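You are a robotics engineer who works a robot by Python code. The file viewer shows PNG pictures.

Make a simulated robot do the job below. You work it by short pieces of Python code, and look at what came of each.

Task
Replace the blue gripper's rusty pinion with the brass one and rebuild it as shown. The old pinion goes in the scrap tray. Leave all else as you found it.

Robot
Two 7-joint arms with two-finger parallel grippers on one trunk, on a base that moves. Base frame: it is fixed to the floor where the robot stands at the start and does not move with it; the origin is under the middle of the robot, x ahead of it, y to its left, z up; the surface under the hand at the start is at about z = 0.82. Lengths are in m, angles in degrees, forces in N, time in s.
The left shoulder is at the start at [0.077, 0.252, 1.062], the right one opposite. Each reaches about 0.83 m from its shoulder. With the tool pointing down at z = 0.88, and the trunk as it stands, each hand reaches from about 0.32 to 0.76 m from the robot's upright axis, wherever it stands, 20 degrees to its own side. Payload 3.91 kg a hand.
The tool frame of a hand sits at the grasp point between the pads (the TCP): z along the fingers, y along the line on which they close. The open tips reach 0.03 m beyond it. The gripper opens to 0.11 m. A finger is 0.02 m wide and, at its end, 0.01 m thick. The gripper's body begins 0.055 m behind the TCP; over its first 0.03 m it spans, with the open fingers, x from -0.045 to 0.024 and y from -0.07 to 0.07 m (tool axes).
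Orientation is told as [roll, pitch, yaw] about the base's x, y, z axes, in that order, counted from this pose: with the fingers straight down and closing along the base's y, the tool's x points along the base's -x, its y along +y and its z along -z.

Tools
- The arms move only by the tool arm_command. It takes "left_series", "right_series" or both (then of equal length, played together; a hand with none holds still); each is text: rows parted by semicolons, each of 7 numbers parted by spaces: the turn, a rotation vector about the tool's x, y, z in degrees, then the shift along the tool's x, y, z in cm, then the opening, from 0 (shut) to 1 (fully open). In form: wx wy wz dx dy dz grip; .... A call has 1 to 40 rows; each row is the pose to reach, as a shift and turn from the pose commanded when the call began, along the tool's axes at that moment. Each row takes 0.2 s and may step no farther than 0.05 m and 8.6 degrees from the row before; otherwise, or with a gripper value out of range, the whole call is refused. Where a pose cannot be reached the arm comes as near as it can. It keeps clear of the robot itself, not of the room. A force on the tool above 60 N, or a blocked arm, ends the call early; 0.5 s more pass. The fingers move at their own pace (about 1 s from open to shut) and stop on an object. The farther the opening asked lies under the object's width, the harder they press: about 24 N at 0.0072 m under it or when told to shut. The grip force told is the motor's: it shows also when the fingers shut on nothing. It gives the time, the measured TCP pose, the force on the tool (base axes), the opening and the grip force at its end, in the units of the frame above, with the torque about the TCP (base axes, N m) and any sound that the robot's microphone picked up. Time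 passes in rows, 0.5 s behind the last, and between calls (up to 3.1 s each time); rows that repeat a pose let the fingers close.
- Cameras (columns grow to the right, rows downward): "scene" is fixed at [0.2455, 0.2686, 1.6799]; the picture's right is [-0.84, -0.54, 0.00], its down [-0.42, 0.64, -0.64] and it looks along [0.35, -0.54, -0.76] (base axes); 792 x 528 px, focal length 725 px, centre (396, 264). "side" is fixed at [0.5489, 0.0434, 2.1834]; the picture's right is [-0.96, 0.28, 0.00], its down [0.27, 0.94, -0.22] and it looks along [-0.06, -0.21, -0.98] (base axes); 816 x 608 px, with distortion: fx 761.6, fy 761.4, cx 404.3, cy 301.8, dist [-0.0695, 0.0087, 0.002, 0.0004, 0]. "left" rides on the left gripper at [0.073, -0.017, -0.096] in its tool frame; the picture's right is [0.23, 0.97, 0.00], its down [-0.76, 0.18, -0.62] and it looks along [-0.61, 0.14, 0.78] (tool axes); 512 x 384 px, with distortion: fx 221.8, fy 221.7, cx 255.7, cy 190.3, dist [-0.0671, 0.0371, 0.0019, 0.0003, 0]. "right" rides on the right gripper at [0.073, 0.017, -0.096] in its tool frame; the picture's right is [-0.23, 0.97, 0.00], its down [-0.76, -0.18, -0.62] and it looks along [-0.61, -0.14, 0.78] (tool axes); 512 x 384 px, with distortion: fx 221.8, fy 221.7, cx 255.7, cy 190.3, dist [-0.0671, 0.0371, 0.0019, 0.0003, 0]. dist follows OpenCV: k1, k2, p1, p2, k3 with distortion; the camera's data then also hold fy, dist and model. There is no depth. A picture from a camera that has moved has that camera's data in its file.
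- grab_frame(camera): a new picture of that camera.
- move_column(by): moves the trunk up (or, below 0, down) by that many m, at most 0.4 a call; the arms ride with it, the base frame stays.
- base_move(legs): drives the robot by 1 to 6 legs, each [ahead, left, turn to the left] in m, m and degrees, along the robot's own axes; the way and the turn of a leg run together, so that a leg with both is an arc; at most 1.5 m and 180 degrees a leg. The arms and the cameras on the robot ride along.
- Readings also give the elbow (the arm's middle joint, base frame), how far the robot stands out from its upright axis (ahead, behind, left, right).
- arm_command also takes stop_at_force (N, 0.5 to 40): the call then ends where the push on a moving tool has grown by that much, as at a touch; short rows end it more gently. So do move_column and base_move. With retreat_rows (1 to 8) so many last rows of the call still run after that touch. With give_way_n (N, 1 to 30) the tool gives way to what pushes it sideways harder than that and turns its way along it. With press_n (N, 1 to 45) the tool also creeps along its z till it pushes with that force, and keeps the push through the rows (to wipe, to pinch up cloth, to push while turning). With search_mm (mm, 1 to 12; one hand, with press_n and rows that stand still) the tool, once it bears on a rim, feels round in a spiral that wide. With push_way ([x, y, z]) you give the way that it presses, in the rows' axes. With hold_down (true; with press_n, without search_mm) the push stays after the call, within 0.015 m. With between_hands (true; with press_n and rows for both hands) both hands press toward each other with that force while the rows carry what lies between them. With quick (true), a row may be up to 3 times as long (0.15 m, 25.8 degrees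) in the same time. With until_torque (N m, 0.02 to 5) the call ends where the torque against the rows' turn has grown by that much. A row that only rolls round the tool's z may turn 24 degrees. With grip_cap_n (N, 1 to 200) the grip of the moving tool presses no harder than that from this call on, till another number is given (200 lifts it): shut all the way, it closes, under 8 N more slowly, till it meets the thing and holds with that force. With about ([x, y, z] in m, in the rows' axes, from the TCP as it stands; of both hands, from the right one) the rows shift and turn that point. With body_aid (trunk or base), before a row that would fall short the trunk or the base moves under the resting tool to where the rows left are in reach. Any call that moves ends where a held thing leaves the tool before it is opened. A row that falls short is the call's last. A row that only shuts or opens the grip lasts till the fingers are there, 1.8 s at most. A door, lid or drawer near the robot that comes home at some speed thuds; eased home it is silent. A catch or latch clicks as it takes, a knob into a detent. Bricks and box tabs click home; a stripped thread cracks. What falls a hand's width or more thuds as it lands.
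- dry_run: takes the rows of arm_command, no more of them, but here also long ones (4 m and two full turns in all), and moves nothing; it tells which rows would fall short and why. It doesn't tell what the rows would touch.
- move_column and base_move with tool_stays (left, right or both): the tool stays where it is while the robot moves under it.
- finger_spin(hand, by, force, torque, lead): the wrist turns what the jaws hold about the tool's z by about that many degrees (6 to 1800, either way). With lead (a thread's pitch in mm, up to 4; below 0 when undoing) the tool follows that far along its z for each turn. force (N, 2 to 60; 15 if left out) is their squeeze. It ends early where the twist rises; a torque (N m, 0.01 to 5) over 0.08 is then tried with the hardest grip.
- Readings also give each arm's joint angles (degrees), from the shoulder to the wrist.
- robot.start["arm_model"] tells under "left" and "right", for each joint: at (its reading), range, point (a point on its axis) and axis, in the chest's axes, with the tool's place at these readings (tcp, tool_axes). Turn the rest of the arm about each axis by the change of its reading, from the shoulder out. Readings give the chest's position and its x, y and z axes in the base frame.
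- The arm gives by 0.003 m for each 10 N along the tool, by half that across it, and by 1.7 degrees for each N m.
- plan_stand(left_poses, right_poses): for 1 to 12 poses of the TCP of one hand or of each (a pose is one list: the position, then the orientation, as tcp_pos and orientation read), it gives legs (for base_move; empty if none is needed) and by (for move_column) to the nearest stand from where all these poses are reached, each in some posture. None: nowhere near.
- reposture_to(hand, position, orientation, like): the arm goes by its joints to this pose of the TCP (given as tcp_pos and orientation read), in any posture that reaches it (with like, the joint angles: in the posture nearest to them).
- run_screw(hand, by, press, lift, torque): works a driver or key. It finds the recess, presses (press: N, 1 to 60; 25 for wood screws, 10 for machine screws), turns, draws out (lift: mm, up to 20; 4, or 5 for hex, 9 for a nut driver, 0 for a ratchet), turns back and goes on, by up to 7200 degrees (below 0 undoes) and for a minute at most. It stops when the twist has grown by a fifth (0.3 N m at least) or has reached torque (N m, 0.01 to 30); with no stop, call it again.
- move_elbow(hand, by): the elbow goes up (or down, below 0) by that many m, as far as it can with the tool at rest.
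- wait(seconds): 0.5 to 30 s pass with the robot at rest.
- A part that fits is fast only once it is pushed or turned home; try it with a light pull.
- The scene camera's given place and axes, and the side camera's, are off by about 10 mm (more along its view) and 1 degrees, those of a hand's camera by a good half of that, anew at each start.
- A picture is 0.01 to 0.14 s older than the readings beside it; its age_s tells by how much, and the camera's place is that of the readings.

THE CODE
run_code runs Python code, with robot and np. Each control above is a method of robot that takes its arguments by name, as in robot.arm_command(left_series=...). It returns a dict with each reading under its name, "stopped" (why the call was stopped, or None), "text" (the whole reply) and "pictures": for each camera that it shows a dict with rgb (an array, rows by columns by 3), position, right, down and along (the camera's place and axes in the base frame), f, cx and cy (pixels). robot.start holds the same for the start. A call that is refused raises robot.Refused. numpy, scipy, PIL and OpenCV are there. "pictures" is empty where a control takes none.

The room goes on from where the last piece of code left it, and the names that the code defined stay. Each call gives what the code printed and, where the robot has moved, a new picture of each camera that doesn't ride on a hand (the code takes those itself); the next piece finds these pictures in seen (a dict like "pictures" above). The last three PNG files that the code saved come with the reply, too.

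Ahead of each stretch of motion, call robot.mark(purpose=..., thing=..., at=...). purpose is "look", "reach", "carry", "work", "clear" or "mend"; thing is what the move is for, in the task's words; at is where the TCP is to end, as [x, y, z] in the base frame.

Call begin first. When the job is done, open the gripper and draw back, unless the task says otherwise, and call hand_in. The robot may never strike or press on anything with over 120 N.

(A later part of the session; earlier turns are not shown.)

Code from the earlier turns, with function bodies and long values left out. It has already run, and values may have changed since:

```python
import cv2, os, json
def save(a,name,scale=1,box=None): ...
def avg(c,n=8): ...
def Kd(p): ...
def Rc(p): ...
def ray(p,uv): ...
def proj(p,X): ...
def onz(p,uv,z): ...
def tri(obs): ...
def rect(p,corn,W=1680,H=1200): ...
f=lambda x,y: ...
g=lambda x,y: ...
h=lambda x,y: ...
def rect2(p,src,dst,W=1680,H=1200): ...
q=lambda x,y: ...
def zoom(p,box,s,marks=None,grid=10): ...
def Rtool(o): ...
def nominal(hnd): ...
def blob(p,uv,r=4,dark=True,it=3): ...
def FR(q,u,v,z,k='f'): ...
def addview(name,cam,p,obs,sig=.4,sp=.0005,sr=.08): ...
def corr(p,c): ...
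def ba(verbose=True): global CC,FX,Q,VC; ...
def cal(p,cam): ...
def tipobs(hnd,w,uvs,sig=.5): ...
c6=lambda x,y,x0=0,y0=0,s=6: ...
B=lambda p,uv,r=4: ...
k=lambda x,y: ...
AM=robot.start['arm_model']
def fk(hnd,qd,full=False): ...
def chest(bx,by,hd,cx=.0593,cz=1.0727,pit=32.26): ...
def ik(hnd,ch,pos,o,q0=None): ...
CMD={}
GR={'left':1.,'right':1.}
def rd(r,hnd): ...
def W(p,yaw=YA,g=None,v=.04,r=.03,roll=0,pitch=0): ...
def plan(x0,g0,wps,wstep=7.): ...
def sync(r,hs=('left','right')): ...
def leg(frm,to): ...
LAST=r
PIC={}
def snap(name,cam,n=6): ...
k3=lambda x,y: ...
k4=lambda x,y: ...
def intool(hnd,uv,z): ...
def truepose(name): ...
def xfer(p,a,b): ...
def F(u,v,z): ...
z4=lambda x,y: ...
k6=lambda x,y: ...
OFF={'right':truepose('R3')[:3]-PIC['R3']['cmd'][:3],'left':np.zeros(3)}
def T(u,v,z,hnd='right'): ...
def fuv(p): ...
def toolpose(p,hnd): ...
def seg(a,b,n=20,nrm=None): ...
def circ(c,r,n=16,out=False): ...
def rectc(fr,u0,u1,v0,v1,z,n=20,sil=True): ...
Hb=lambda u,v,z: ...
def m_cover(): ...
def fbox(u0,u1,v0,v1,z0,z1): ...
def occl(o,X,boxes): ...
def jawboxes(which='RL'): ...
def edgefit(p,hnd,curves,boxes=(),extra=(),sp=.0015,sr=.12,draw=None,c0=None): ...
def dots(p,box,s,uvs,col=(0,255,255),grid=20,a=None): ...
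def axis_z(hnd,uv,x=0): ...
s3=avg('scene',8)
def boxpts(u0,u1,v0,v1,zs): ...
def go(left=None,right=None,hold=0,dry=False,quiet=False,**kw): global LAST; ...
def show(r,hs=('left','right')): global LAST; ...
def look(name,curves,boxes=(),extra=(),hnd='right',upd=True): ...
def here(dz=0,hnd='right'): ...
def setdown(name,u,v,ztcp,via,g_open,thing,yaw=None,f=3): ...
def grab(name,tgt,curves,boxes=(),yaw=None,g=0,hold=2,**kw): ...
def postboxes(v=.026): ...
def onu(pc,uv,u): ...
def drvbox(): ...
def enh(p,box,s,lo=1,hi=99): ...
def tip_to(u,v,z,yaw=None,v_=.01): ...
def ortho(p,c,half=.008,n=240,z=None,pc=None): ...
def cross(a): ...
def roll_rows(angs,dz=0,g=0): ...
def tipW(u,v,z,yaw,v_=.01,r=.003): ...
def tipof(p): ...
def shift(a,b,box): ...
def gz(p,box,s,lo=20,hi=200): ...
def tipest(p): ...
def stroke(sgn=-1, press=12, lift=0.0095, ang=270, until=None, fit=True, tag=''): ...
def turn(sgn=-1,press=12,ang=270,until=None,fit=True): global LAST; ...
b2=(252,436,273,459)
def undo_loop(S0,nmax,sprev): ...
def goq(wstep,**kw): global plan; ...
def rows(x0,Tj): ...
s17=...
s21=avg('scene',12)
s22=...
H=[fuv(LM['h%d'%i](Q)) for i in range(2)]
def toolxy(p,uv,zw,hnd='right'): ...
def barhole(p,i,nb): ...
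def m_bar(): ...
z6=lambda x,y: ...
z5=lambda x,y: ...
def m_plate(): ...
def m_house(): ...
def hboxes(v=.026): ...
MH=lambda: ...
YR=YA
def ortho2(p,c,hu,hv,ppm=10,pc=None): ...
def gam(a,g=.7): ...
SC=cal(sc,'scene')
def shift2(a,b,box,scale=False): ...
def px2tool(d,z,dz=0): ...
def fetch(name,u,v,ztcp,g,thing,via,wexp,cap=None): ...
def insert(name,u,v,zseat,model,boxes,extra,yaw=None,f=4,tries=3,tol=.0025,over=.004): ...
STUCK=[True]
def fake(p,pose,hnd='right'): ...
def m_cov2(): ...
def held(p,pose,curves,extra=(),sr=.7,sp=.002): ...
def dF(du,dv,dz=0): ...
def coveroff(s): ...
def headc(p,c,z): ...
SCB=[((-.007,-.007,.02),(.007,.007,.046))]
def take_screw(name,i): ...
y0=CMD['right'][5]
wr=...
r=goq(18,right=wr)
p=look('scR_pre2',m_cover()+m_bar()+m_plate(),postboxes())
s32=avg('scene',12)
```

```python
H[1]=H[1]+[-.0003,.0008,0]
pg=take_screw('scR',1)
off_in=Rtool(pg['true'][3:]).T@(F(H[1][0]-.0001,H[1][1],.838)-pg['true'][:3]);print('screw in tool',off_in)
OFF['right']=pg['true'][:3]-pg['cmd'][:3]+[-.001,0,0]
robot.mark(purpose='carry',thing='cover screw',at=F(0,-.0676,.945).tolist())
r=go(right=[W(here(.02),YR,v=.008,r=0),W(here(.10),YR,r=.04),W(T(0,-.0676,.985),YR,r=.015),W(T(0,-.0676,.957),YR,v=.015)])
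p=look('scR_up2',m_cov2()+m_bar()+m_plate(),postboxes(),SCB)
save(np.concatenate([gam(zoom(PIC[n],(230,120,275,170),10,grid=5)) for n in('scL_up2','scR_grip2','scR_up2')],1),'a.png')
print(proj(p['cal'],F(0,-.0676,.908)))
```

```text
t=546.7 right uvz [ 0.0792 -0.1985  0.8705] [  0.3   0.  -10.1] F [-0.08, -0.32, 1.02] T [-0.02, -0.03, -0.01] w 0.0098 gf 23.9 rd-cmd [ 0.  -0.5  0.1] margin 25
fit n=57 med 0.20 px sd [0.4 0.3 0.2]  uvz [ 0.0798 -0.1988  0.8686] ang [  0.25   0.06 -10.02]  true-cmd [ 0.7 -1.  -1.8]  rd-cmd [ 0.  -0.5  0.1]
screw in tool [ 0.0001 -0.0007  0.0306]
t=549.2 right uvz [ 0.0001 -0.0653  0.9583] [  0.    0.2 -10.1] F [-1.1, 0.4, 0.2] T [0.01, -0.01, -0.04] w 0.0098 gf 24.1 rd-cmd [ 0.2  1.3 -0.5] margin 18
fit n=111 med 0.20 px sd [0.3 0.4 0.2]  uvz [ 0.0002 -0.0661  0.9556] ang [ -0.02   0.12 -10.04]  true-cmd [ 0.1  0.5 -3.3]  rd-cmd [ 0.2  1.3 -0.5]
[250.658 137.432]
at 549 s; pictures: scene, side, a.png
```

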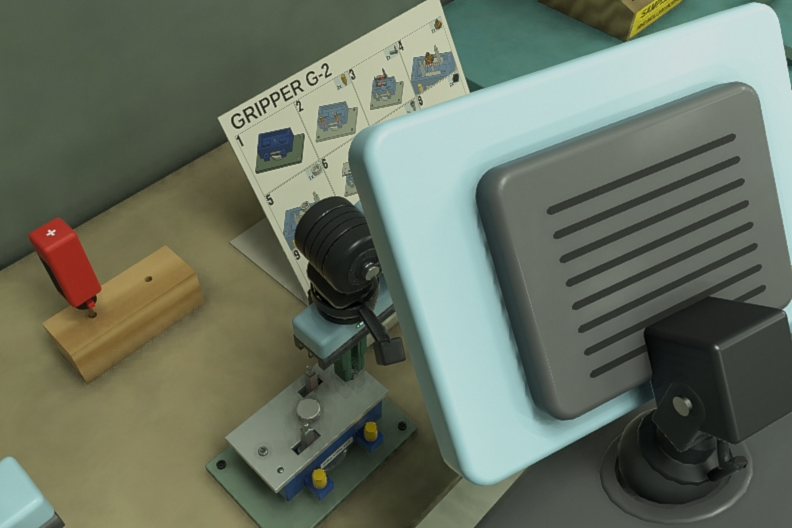

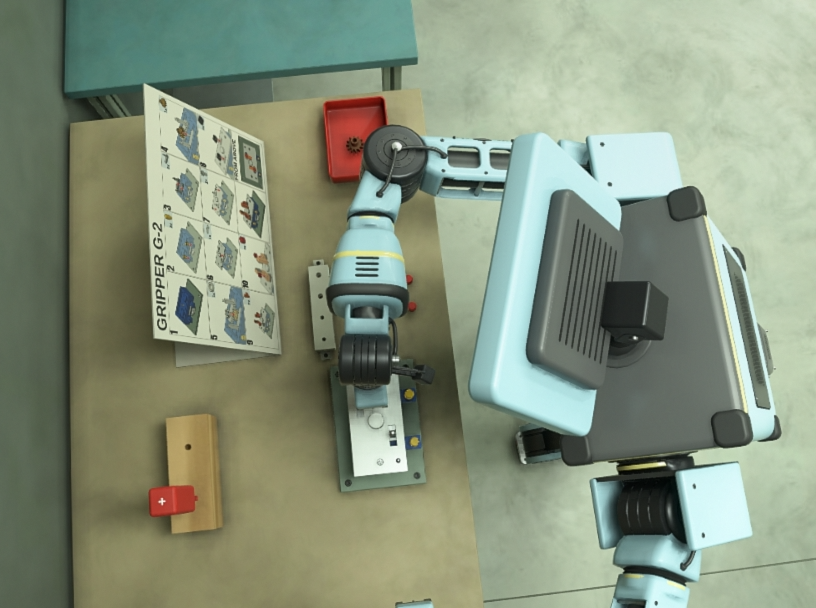

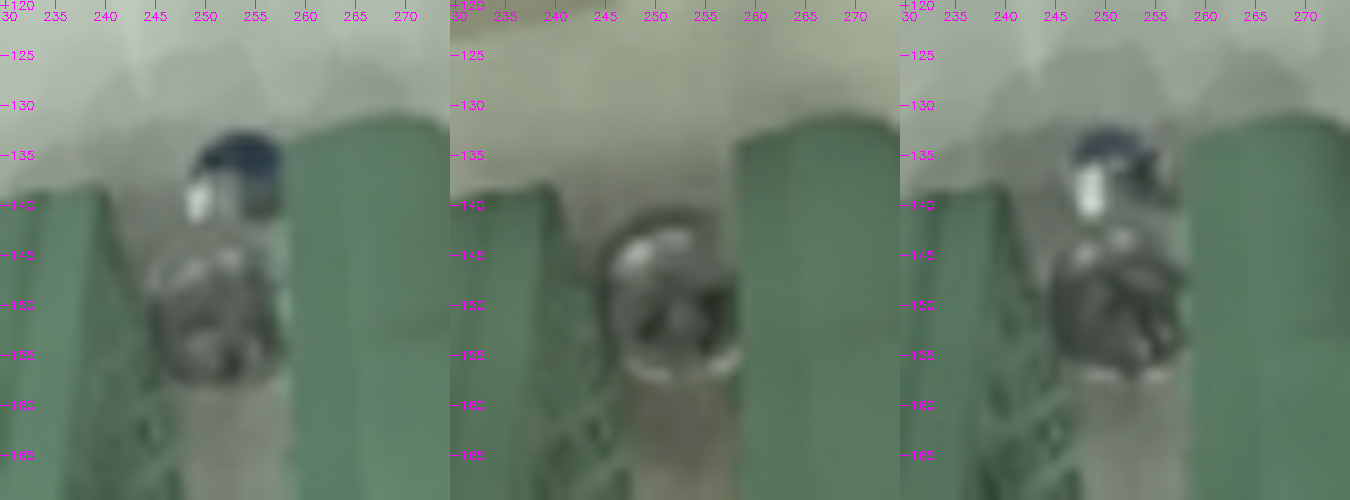

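```python
robot.mark(purpose='work',thing='cover screw',at=F(0,-.0676,.945).tolist())
STUCK[0]=False
p=insert('scR2',0.0,-.0673,.9458,m_cov2()+m_bar()+m_plate(),postboxes(),SCB,f=2.5,tries=2,tol=.002,over=.003)
ims=[gam(zoom(p,(220,115,290,175),8,grid=5))]
if not STUCK[0]:
    r=robot.finger_spin(hand='right',by=1100,force=15,lead=.8);sync(r,['right']);show(r,['right']);print(r['right_joint angles'])
    GR['right']=r['right_grip_width']/.11
    p=look('scR_spin',m_cov2()+m_bar()+m_plate(),postboxes())
    ims+=[gam(zoom(p,(220,115,290,175),8,grid=5))]
    print(proj(p['cal'],[F(0,-.0676,z) for z in(.9125,.9145,.917)]))
save(np.concatenate(ims,1),'a.png')
```

```text
t=551.2 right uvz [-0.0006 -0.0673  0.9506] [  0.1   0.2 -10.1] F [0.2, 0.6, -0.1] T [0.08, -0.03, -0.03] w 0.0098 gf 24.5 rd-cmd [-0.5  0.5  0. ] margin 19
   | stopped in row 7 (right hand): the force on the tool changed by as much as was asked; the commanded pose now lies on the row's line, as far along as the tool got
fit n=97 med 0.17 px sd [0.3 0.5 0.2]  uvz [ 0.0001 -0.0677  0.9478] ang [ 0.    0.12 -9.99]  true-cmd [ 0.1  0.1 -2.8]  rd-cmd [-0.5  0.5  0. ]
t=604.2 right uvz [-0.0023 -0.0671  0.947 ] [ -0.6  -0.1 149.5] F [-0.04, -0.03, 0.25] T [0.0, 0.0, -0.01] w 0.0176 gf 0.1 rd-cmd [0. 0. 0.] margin 12
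   | fingers rolled: 1100.0
   | strokes: 7
[119.0, 13.0, -75.5, 96.8, -91.1, 103.5, 103.8]
fit n=68 med 0.23 px sd [0.5 0.4 0.3]  uvz [-0.0022 -0.0679  0.9439] ang [ -0.61  -0.07 149.52]  true-cmd [-0.1 -0.8 -3.1]  rd-cmd [0. 0. 0.]
[[250.7604 145.8684]
 [250.6819 147.417 ]
 [250.5813 149.4054]]
at 604 s; pictures: scene, side, a.png
```

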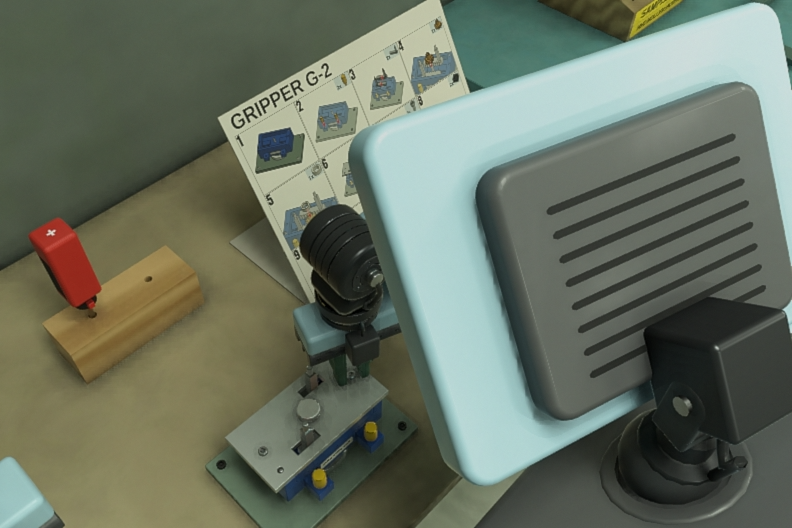

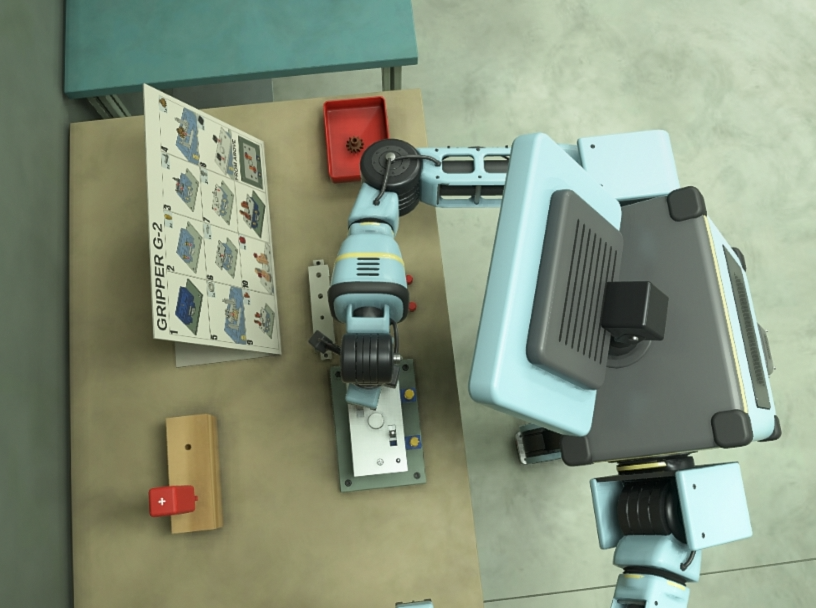

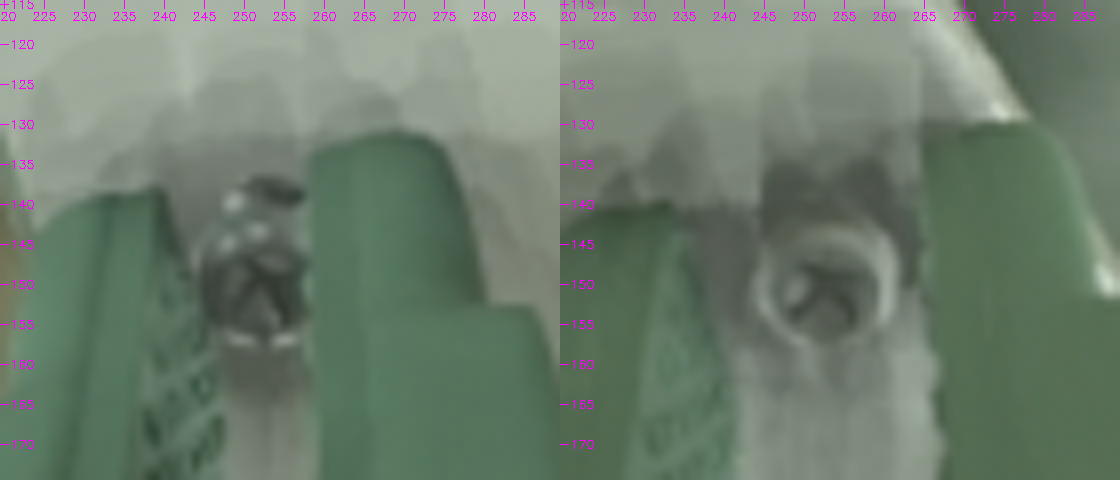

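```python
s33=avg('scene',12)
b5=(338,360,366,388)
save(np.concatenate([gz(s,b5,14,10,160) for s in(s17,s21,s33)],1),'a.png')
save(dots(p,(60,0,460,230),3,p['marks']),'b.png')
print(proj(SC,[F(0,-.0676,z) for z in(.908,.9126,.9145,.917)]))
```

```text
[[351.3625 376.6133]
 [351.2475 374.5551]
 [351.1997 373.7001]
 [351.1366 372.5708]]
at 604 s; pictures: a.png, b.png
```

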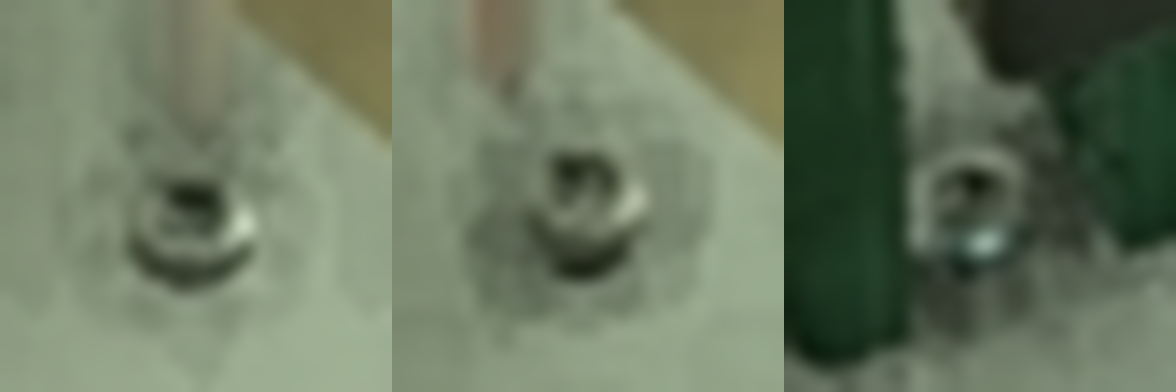

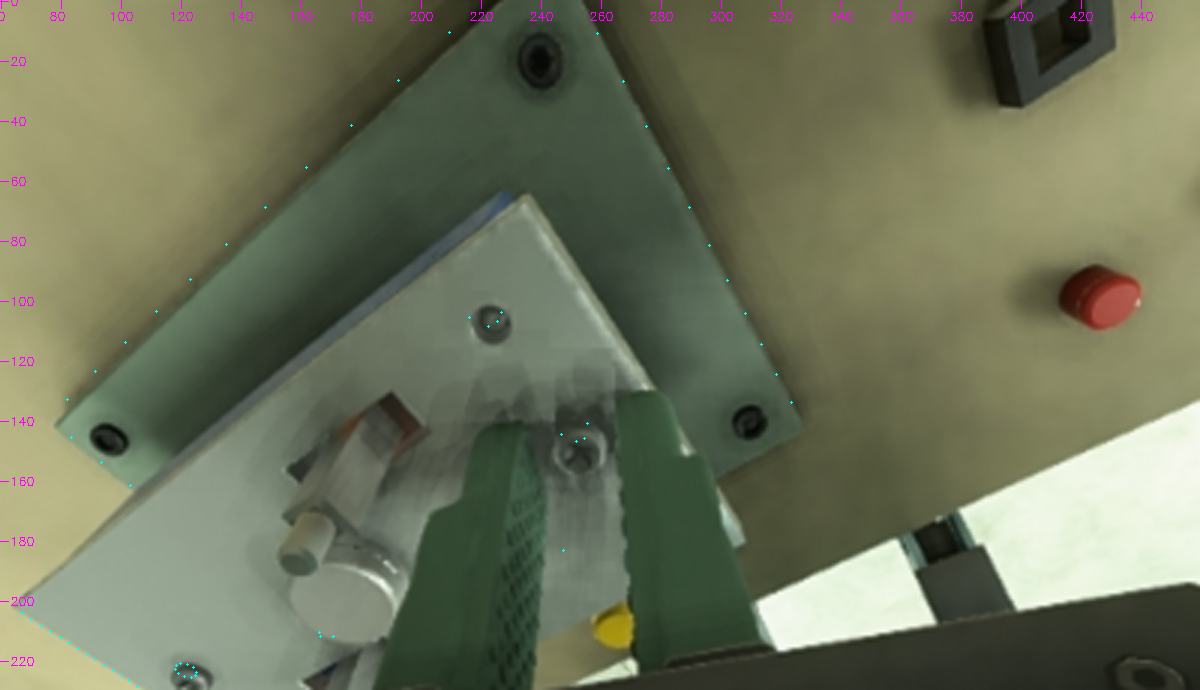

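```python
import inspect
s34=avg('scene',8); d34=avg('side',6)
save(s34['rgb'],'a.png',1.5)
row=np.hstack([gz(s,b5,12) for s in (s17,s21,s34)])
save(row,'b.png')
p=snap('tmp','right'); save(gam(p['rgb']),'c.png',2)
print(LAST['text'][:2500])
```

```text
time_s: 604.2
left_tcp_pos: [0.5824, 0.2602, 1.0874]
left_orientation: [0.3, 0.2, -10.0]
left_wrist_force: [-0.3, -0.4, -0.5]
left_mean force: [-0.1, 0.31, -0.66]
left_ft_torque: [0.01, 0.0, -0.02]
left_grip_width: 0.027
left_finger_force: 23.2
left_joint angles: [152.3, 65.4, -91.3, 104.5, 109.7, -112.4, 42.8]
left_elbow: [0.3911, 0.4666, 1.1548]
right_tcp_pos: [0.5432, -0.1151, 0.947]
right_orientation: [-0.6, -0.1, 149.5]
right_wrist_force: [-1.4, 0.3, -0.6]
right_mean force: [-0.04, -0.03, 0.25]
right_ft_torque: [0.0, 0.0, -0.01]
right_grip_width: 0.0176
right_finger_force: 0.1
right_joint angles: [119.0, 13.0, -75.5, 96.8, -91.1, 103.5, 103.8]
right_elbow: [0.4279, -0.3922, 1.0598]
trunk travel left (down, up): [-0.334, 0.18]
robot x, y, heading: [0.0783, -0.0295, -9.9]
stands out: [0.56, 0.31, 0.61, 0.361]
chest position: [0.1386, -0.0397, 1.0818]
chest axes: [[0.8375, -0.1482, -0.526], [0.1742, 0.9847, 0.0], [0.518, -0.0916, 0.8505]]
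fingers rolled: 1100.0
strokes: 7
at 604 s; pictures: a.png, b.png, c.png
```

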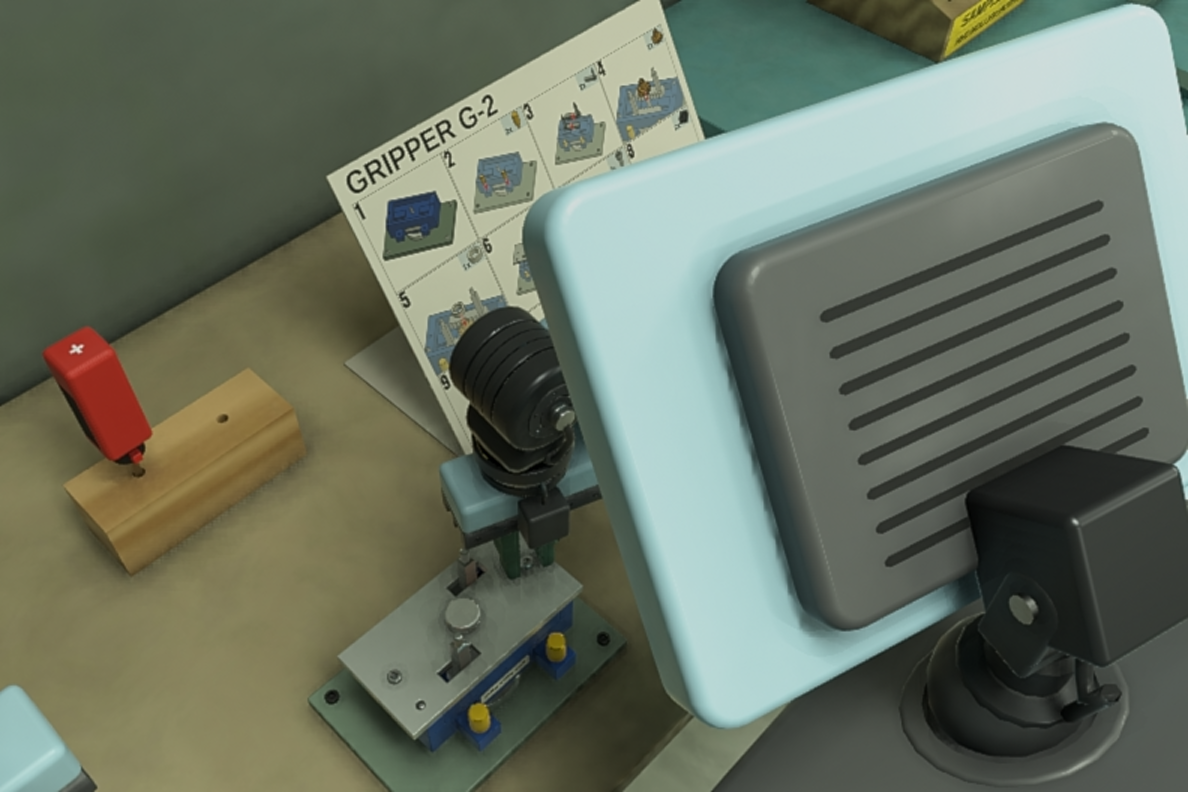

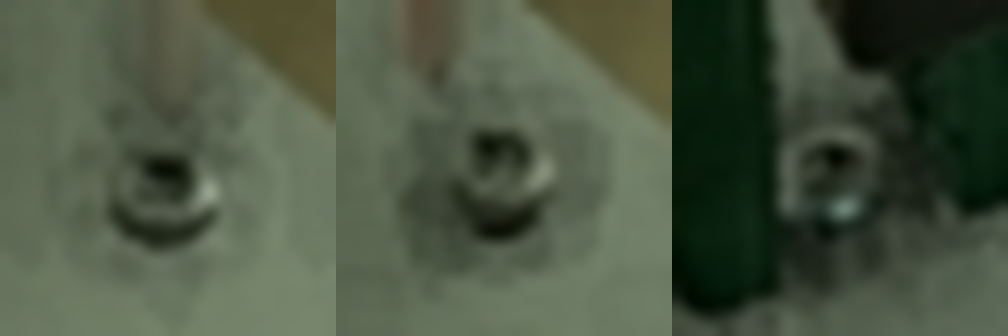

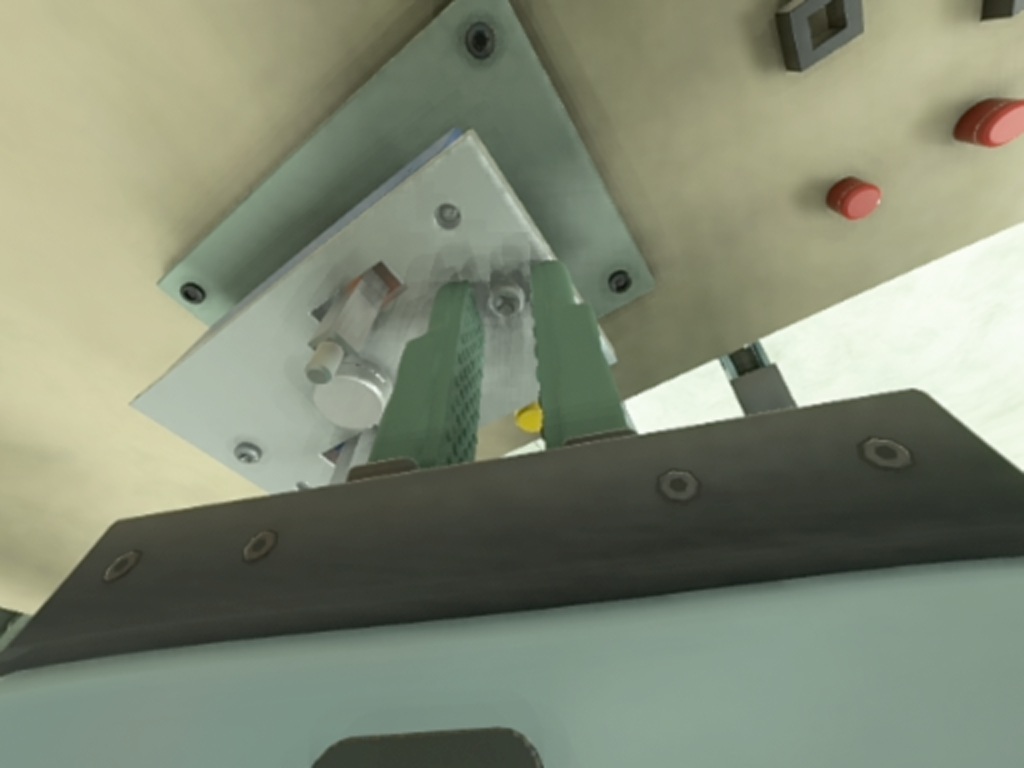

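```python
robot.mark(purpose='work',thing='right cover screw',at=F(0,-Q['sv'],.9425).tolist())
r=robot.finger_spin(hand='right',by=1000,force=15,lead=.8)
sync(r,['right']);show(r,['right'])
print(r['right_joint angles'])
s35=avg('scene',8)
save(np.hstack([gz(s,b5,12) for s in (s17,s21,s34,s35)]),'b.png')
p=snap('scR_spin2','right'); save(gam(p['rgb']),'c.png',2)
```

```text
t=663.6 right uvz [-0.0014 -0.0675  0.9436] [  -0.4    0.2 -131. ] F [-0.14, 0.09, 0.12] T [-0.04, 0.0, 0.01] w 0.0163 gf 0.0 rd-cmd [0. 0. 0.] margin 10
   | fingers rolled: 1000.0
   | strokes: 7
[117.1, 12.4, -73.6, 96.4, -92.6, 105.4, 24.0]
at 664 s; pictures: scene, side, b.png, c.png
```

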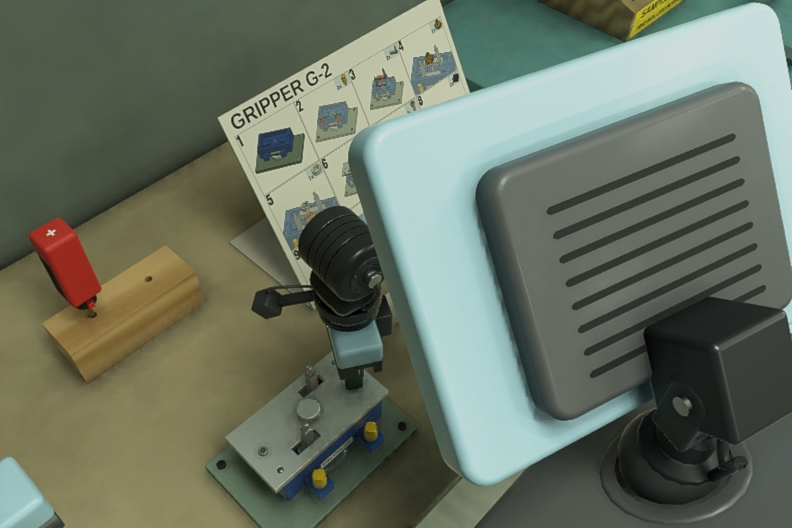

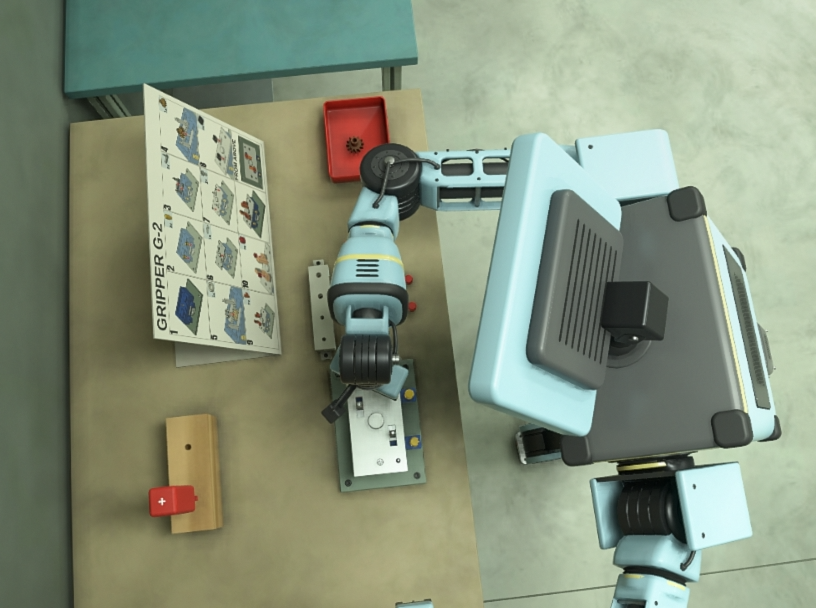

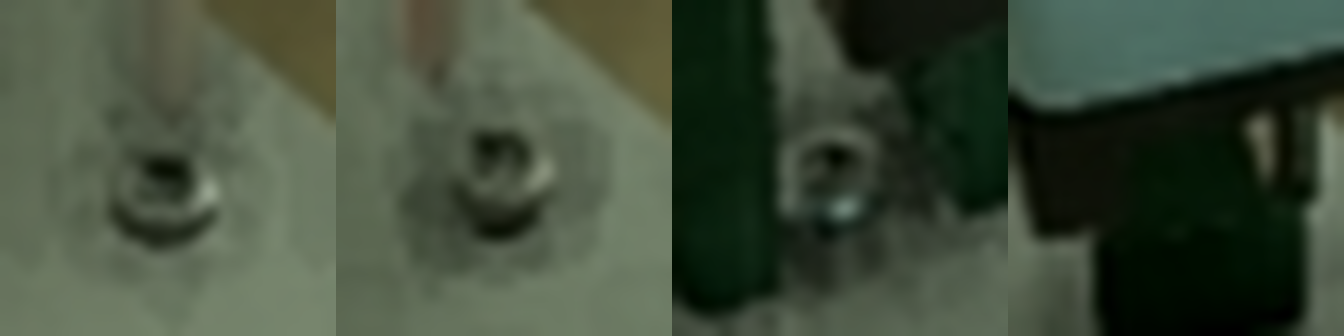

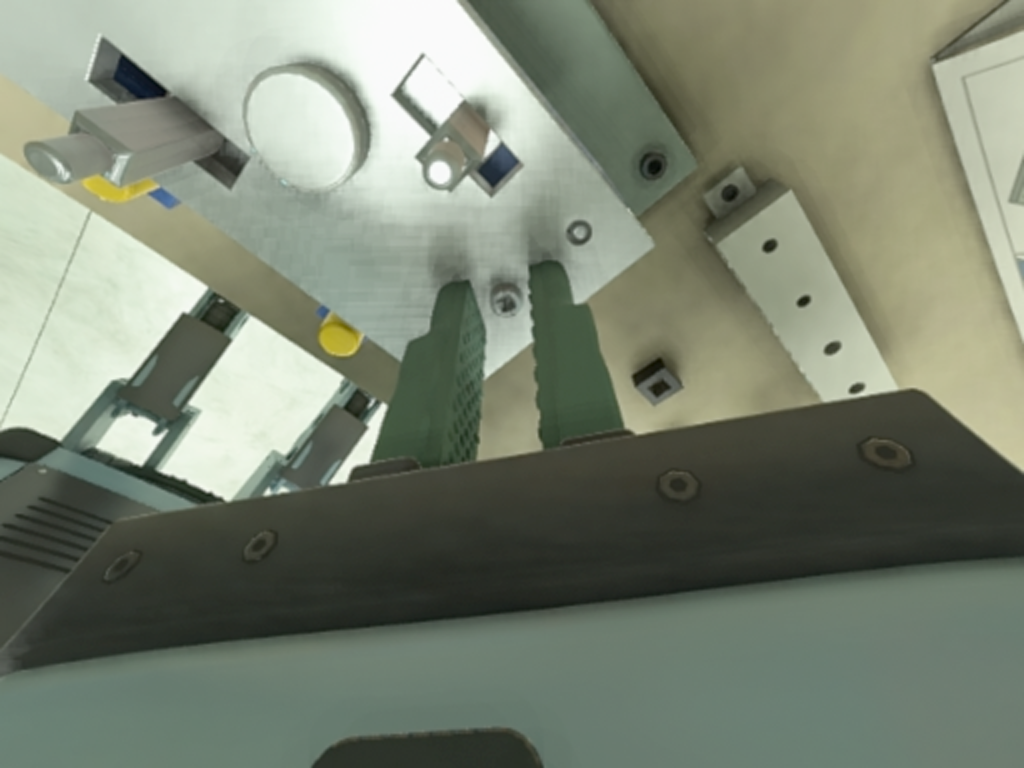

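```python
pl=snap('Dp','left',8)
t,Rt=toolpose(pl,'left');pc=cal(pl,'left')
cands=[(0.0027,-0.0002,.149),(0,-0.0018,.149),(-0.0055,-0.003,.149)]
print([np.round(proj(pc,t+Rt@np.array(c)),1) for c in cands])
save(np.hstack([enh(pl,(230,85,285,150),14),enh(PIC['D2'],(230,85,285,150),14)]),'a.png')
print(tipest(pl),tipest(PIC['D2']),tipest(PIC['D18']))
print(AM['left']['range'])
```

```text
[array([257.7,  99.7]), array([255.8, 101.8]), array([253.6, 106.2])]
(np.float64(126.42511495947838), np.float64(254.9974779188633), np.float64(255.6933272515786)) (np.float64(121.06339787691832), np.float64(256.2694573998451), np.float64(256.28420026393945)) (np.float64(126.4548347890377), np.float64(254.23766723275185), np.float64(254.74134088953062))
[[-66.0, 170.0], [-23.0, 147.0], [-147.0, 147.0], [2.0, 144.0], [-164.0, 164.0], [-115.0, 115.0], [-172.0, 172.0]]
at 664 s; pictures: a.png
```

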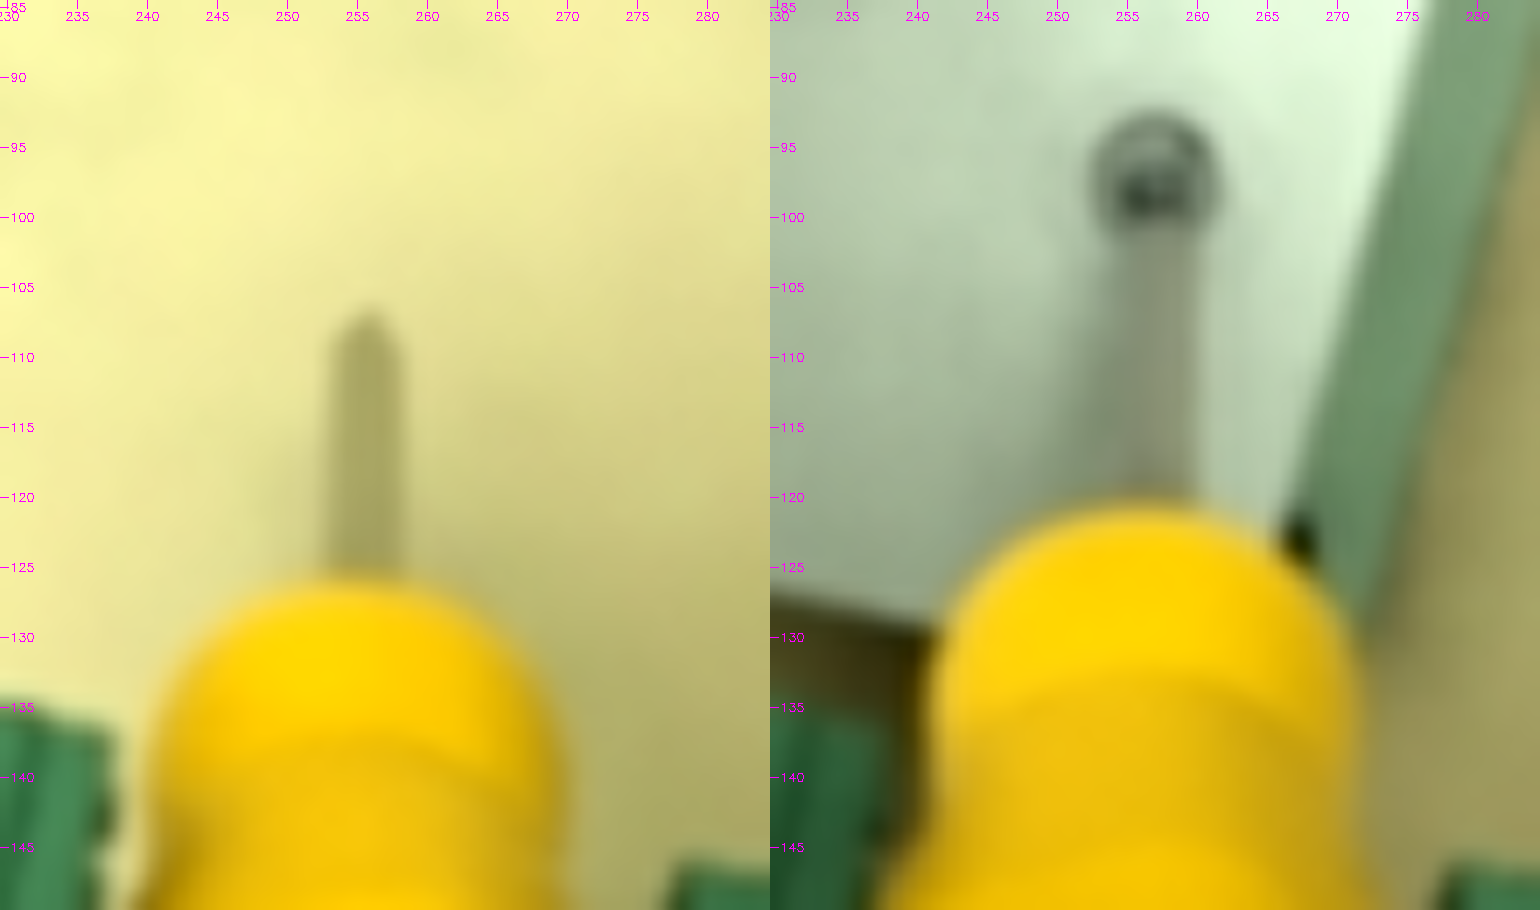

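```python
def tipfrompx(p,px,L=.149):
    t,Rt=toolpose(p,'left');pc=cal(p,'left');v=Rt.T@ray(pc,np.array(px,float));o=Rt.T@(pc['position']-t)
    return o+v*(L-o[2])/v[2]
TIP=tipfrompx(pl,(255.9,107.2));print(TIP)
def settilt():
    global AX,RL,PT
    AX=TIP/np.linalg.norm(TIP);RL=np.degrees(np.arcsin(-AX[1]));PT=np.degrees(np.arcsin(-AX[0]))
    print('tilt',RL,PT,Rtool([RL,PT,33])@AX)
settilt()
def dW(u,v,z,yaw,v_=.04,r=.03): 
    return W(F(u,v,z)-Rtool([RL,PT,yaw])@TIP-OFF['left'],yaw,v=v_,r=r,roll=RL,pitch=PT)
OFF['right']=np.array([.001,.0003,-.003])
SV=Q['sv']
Lp=[dW(0,.16,.945,30,r=.04),dW(0,SV,.932,55,r=.008),dW(0,SV,.919,55,v_=.008)]
Rp=[W(here(.025),-131,v=.02,r=.01),W(T(0,-.11,1.02),-100,r=.04),W(T(-.03,-.30,1.0),YR,.3)]
go(left=Lp,right=Rp,dry=True)
```

```text
[-0.006  -0.0002  0.149 ]
tilt 0.07538146831023036 2.2890222698220626 [ 0. -0. -1.]
20 rows: every row is in reach
at 664 s; pictures: scene, side
```

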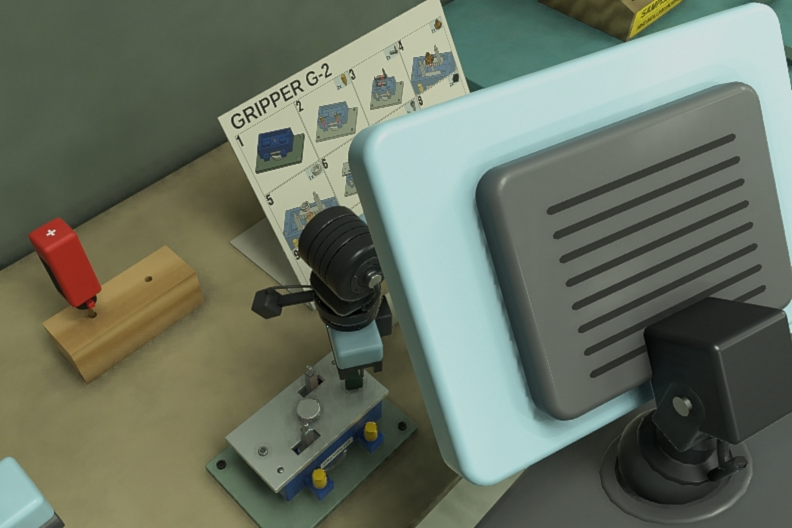

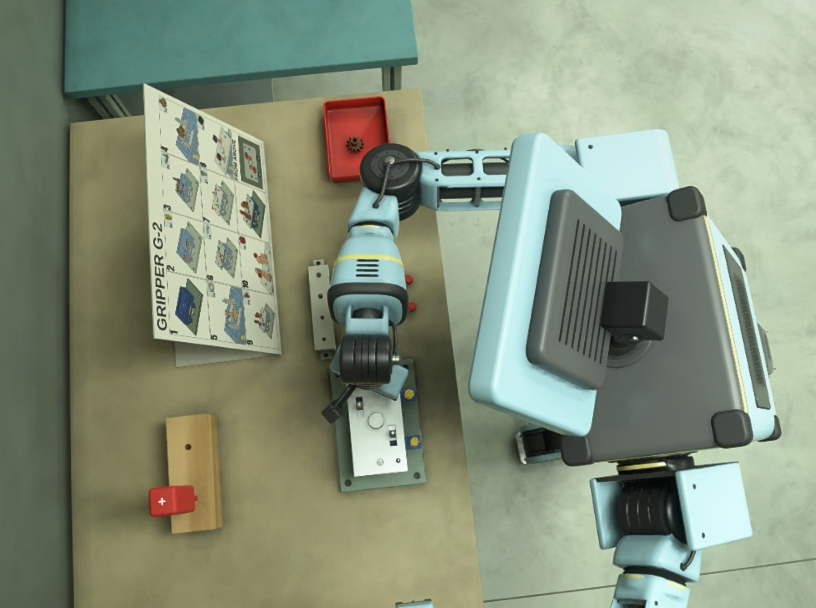

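```python
a=plan(CMD['left'],GR['left'],Lp);b=plan(CMD['right'],GR['right'],Rp)
dd=[np.linalg.norm((a[min(i,len(a)-1),:2]-b[min(i,len(b)-1),:2])) for i in range(20)]
print(np.round(dd,2))
if min(dd)<.24:
    # hold the left hand back a little so that the right is away first
    Lp=[dW(0,.16,.945,30,v_=.022,r=.04),dW(0,SV,.932,55,v_=.025,r=.008),dW(0,SV,.919,55,v_=.008)]
    a=plan(CMD['left'],GR['left'],Lp);dd=[np.linalg.norm((a[min(i,len(a)-1),:2]-b[min(i,len(b)-1),:2])) for i in range(20)];print(np.round(dd,2))
assert min(dd)>.22
robot.mark(purpose='reach',thing='left cover screw (with the screwdriver)',at=Lp[-1]['x'][:3].tolist())
r=go(left=Lp,right=Rp)
p=look('T1',m_cover()+m_bar()+m_plate(),postboxes(),drvbox(),hnd='left',upd=False)
print('tip',tipof(p))
s36=avg('scene',8)
tw=p['true'][:3]+Rtool(p['true'][3:])@TIP
hd=F(0,SV,.9126)
save(np.hstack([zoom(p,(230,80,285,135),12,marks=proj(p['cal'],[tw,hd,np.r_[tw[:2],.9126]])),zoom(s36,(235,420,290,475),12,marks=proj(SC,[tw,hd]))]),'a.png')
save(np.hstack([gz(s,b5,12) for s in (s17,s21,s34,s36)]),'b.png')
save(dots(p,(0,0,512,384),2,p['marks']),'c.png')
```

```text
[0.37 0.35 0.33 0.31 0.3  0.28 0.27 0.26 0.25 0.24 0.25 0.26 0.28 0.29 0.31 0.32 0.34 0.35 0.36 0.37]
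[0.37 0.35 0.34 0.33 0.32 0.31 0.3  0.3  0.29 0.28 0.27 0.26 0.28 0.29 0.31 0.32 0.34 0.35 0.36 0.37]
t=668.4 left uvz [0.0003 0.0665 1.0705] [ 0.2  2.  55.2] F [-0.3, 0.2, -1.3] T [-0.02, -0.01, -0.01] w 0.027 gf 23.0 rd-cmd [ 1.8 -0.9  0.4] margin 17
t=668.4 right uvz [-0.0303 -0.3008  1.0046] [-0.1  0.  -9.9] F [-0.2, 1.0, 0.1] T [0.01, 0.02, 0.01] w 0.0325 gf 0.1 rd-cmd [ 0.6 -0.4  1.6] margin 11
fit n=94 med 0.27 px sd [0.7 0.6 0.6]  uvz [0.0002 0.0665 1.0673] ang [ 0.12  1.96 55.46]  true-cmd [ 1.7 -0.9 -2.8]  rd-cmd [ 1.8 -0.9  0.4]
tip [0.0005 0.0674 0.9182]
at 668 s; pictures: scene, side, a.png, b.png, c.png
```

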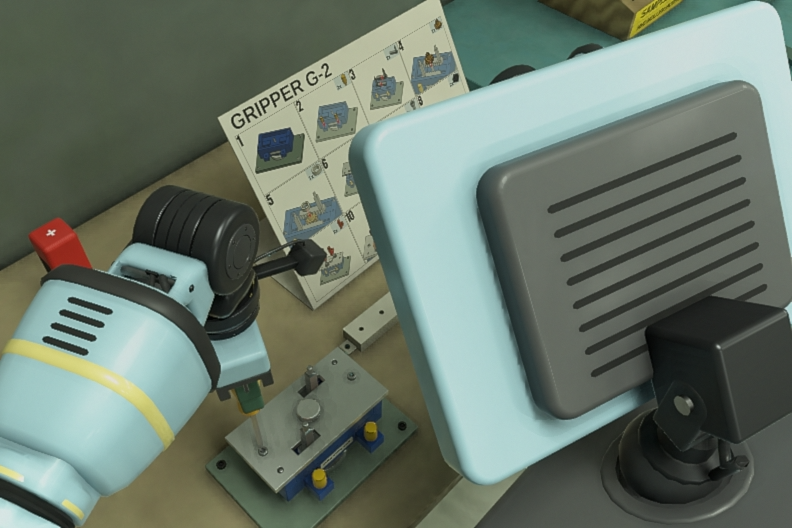

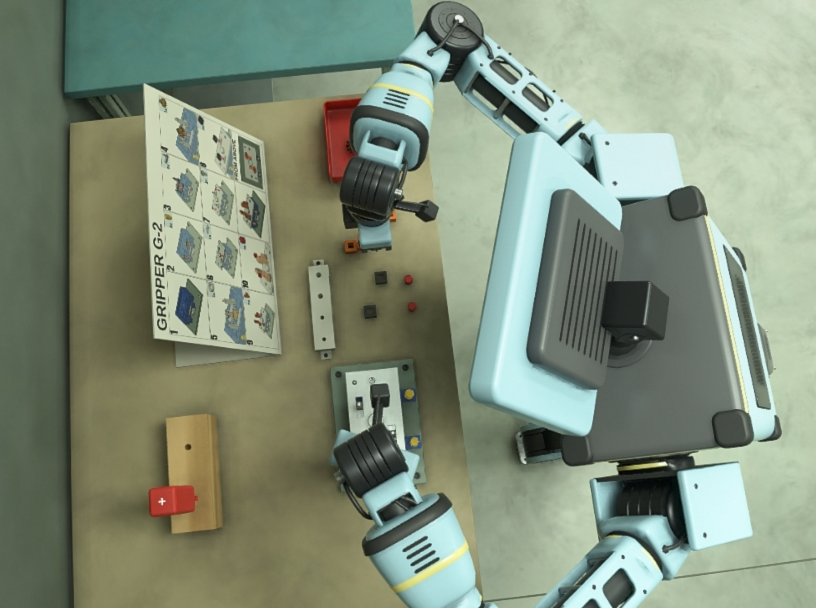

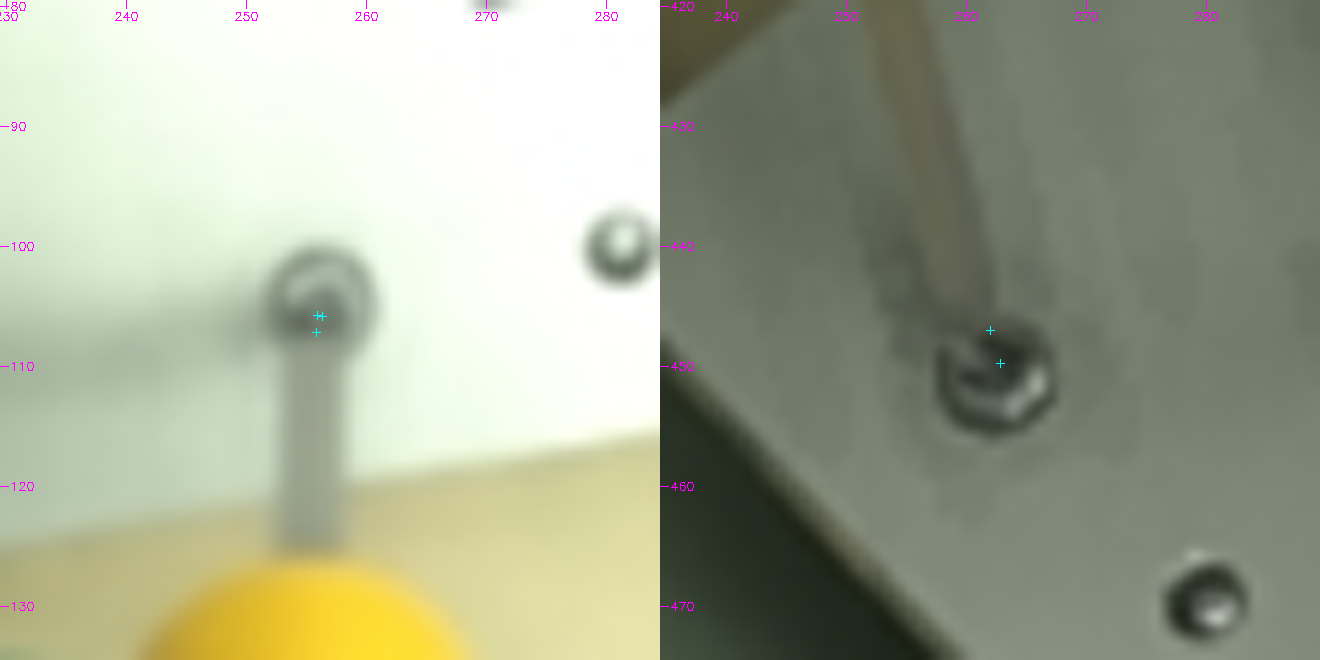

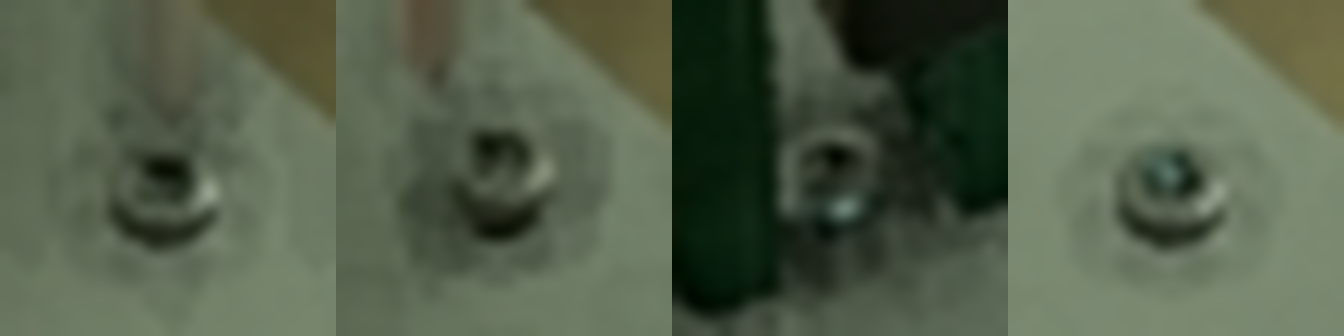

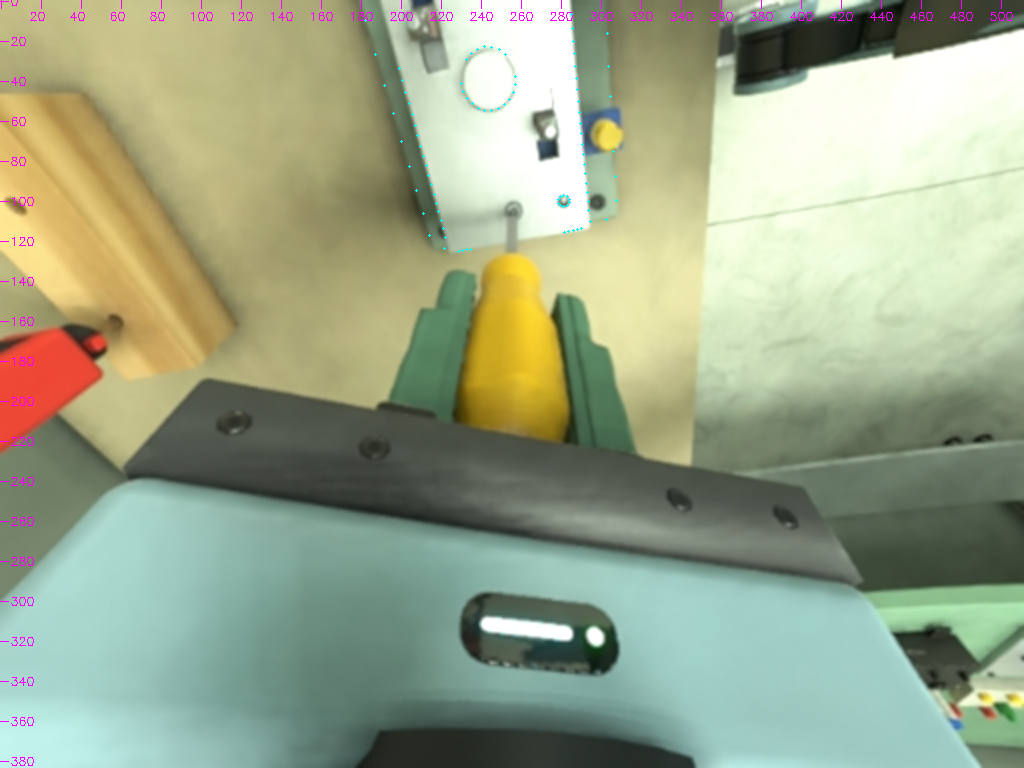

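```python
def tighten(angs,press=13,until=.38,cx=(0,0)):
    global LAST
    Rt=Rtool(CMD['left'][3:]);c=Rt.T@dF(*cx)*100
    rw='; '.join('%.3f %.3f %.3f %.3f %.3f %.3f 0'%(*(AX*a),*c) for a in angs)
    r=robot.arm_command(left_series=rw,press_n=press,push_way=AX.tolist(),about=TIP.tolist(),until_torque=until)
    sync(r,['left']);show(r,['left'])
    p=snap('Tx','left',4);edgefit(p,'left',m_cover()+m_bar()+m_plate(),postboxes(),drvbox(),sp=.003)
    print('tip',tipof(p),np.round(tipest(p),1))
    return r,p
robot.mark(purpose='work',thing='left cover screw',at=F(0,SV,.9087+.149).tolist())
r,p=tighten([0,0,0,0,2]+list(6+6*np.arange(35)),cx=(-.0005,.0002))
s37=avg('scene',6)
save(np.hstack([zoom(p,(230,80,285,135),12),zoom(s37,(235,420,290,475),12)]),'a.png')
```

```text
t=676.8 left uvz [-0.0023  0.0668  1.0589] [   0.     2.5 -154.7] F [-0.6, 0.3, 11.1] T [0.04, 0.1, 0.01] w 0.027 gf 23.0 rd-cmd [0. 0. 0.] margin 2
fit n=118 med 0.20 px sd [0.6 0.7 1. ]  uvz [-0.0004  0.0668  1.0575] ang [   0.16    2.56 -154.65]  true-cmd [ 1.8 -0.3 -1.4]  rd-cmd [0. 0. 0.]
tip [0.0002 0.067  0.9084] [127.1 254.9 255.6]
at 677 s; pictures: scene, side, a.png
```

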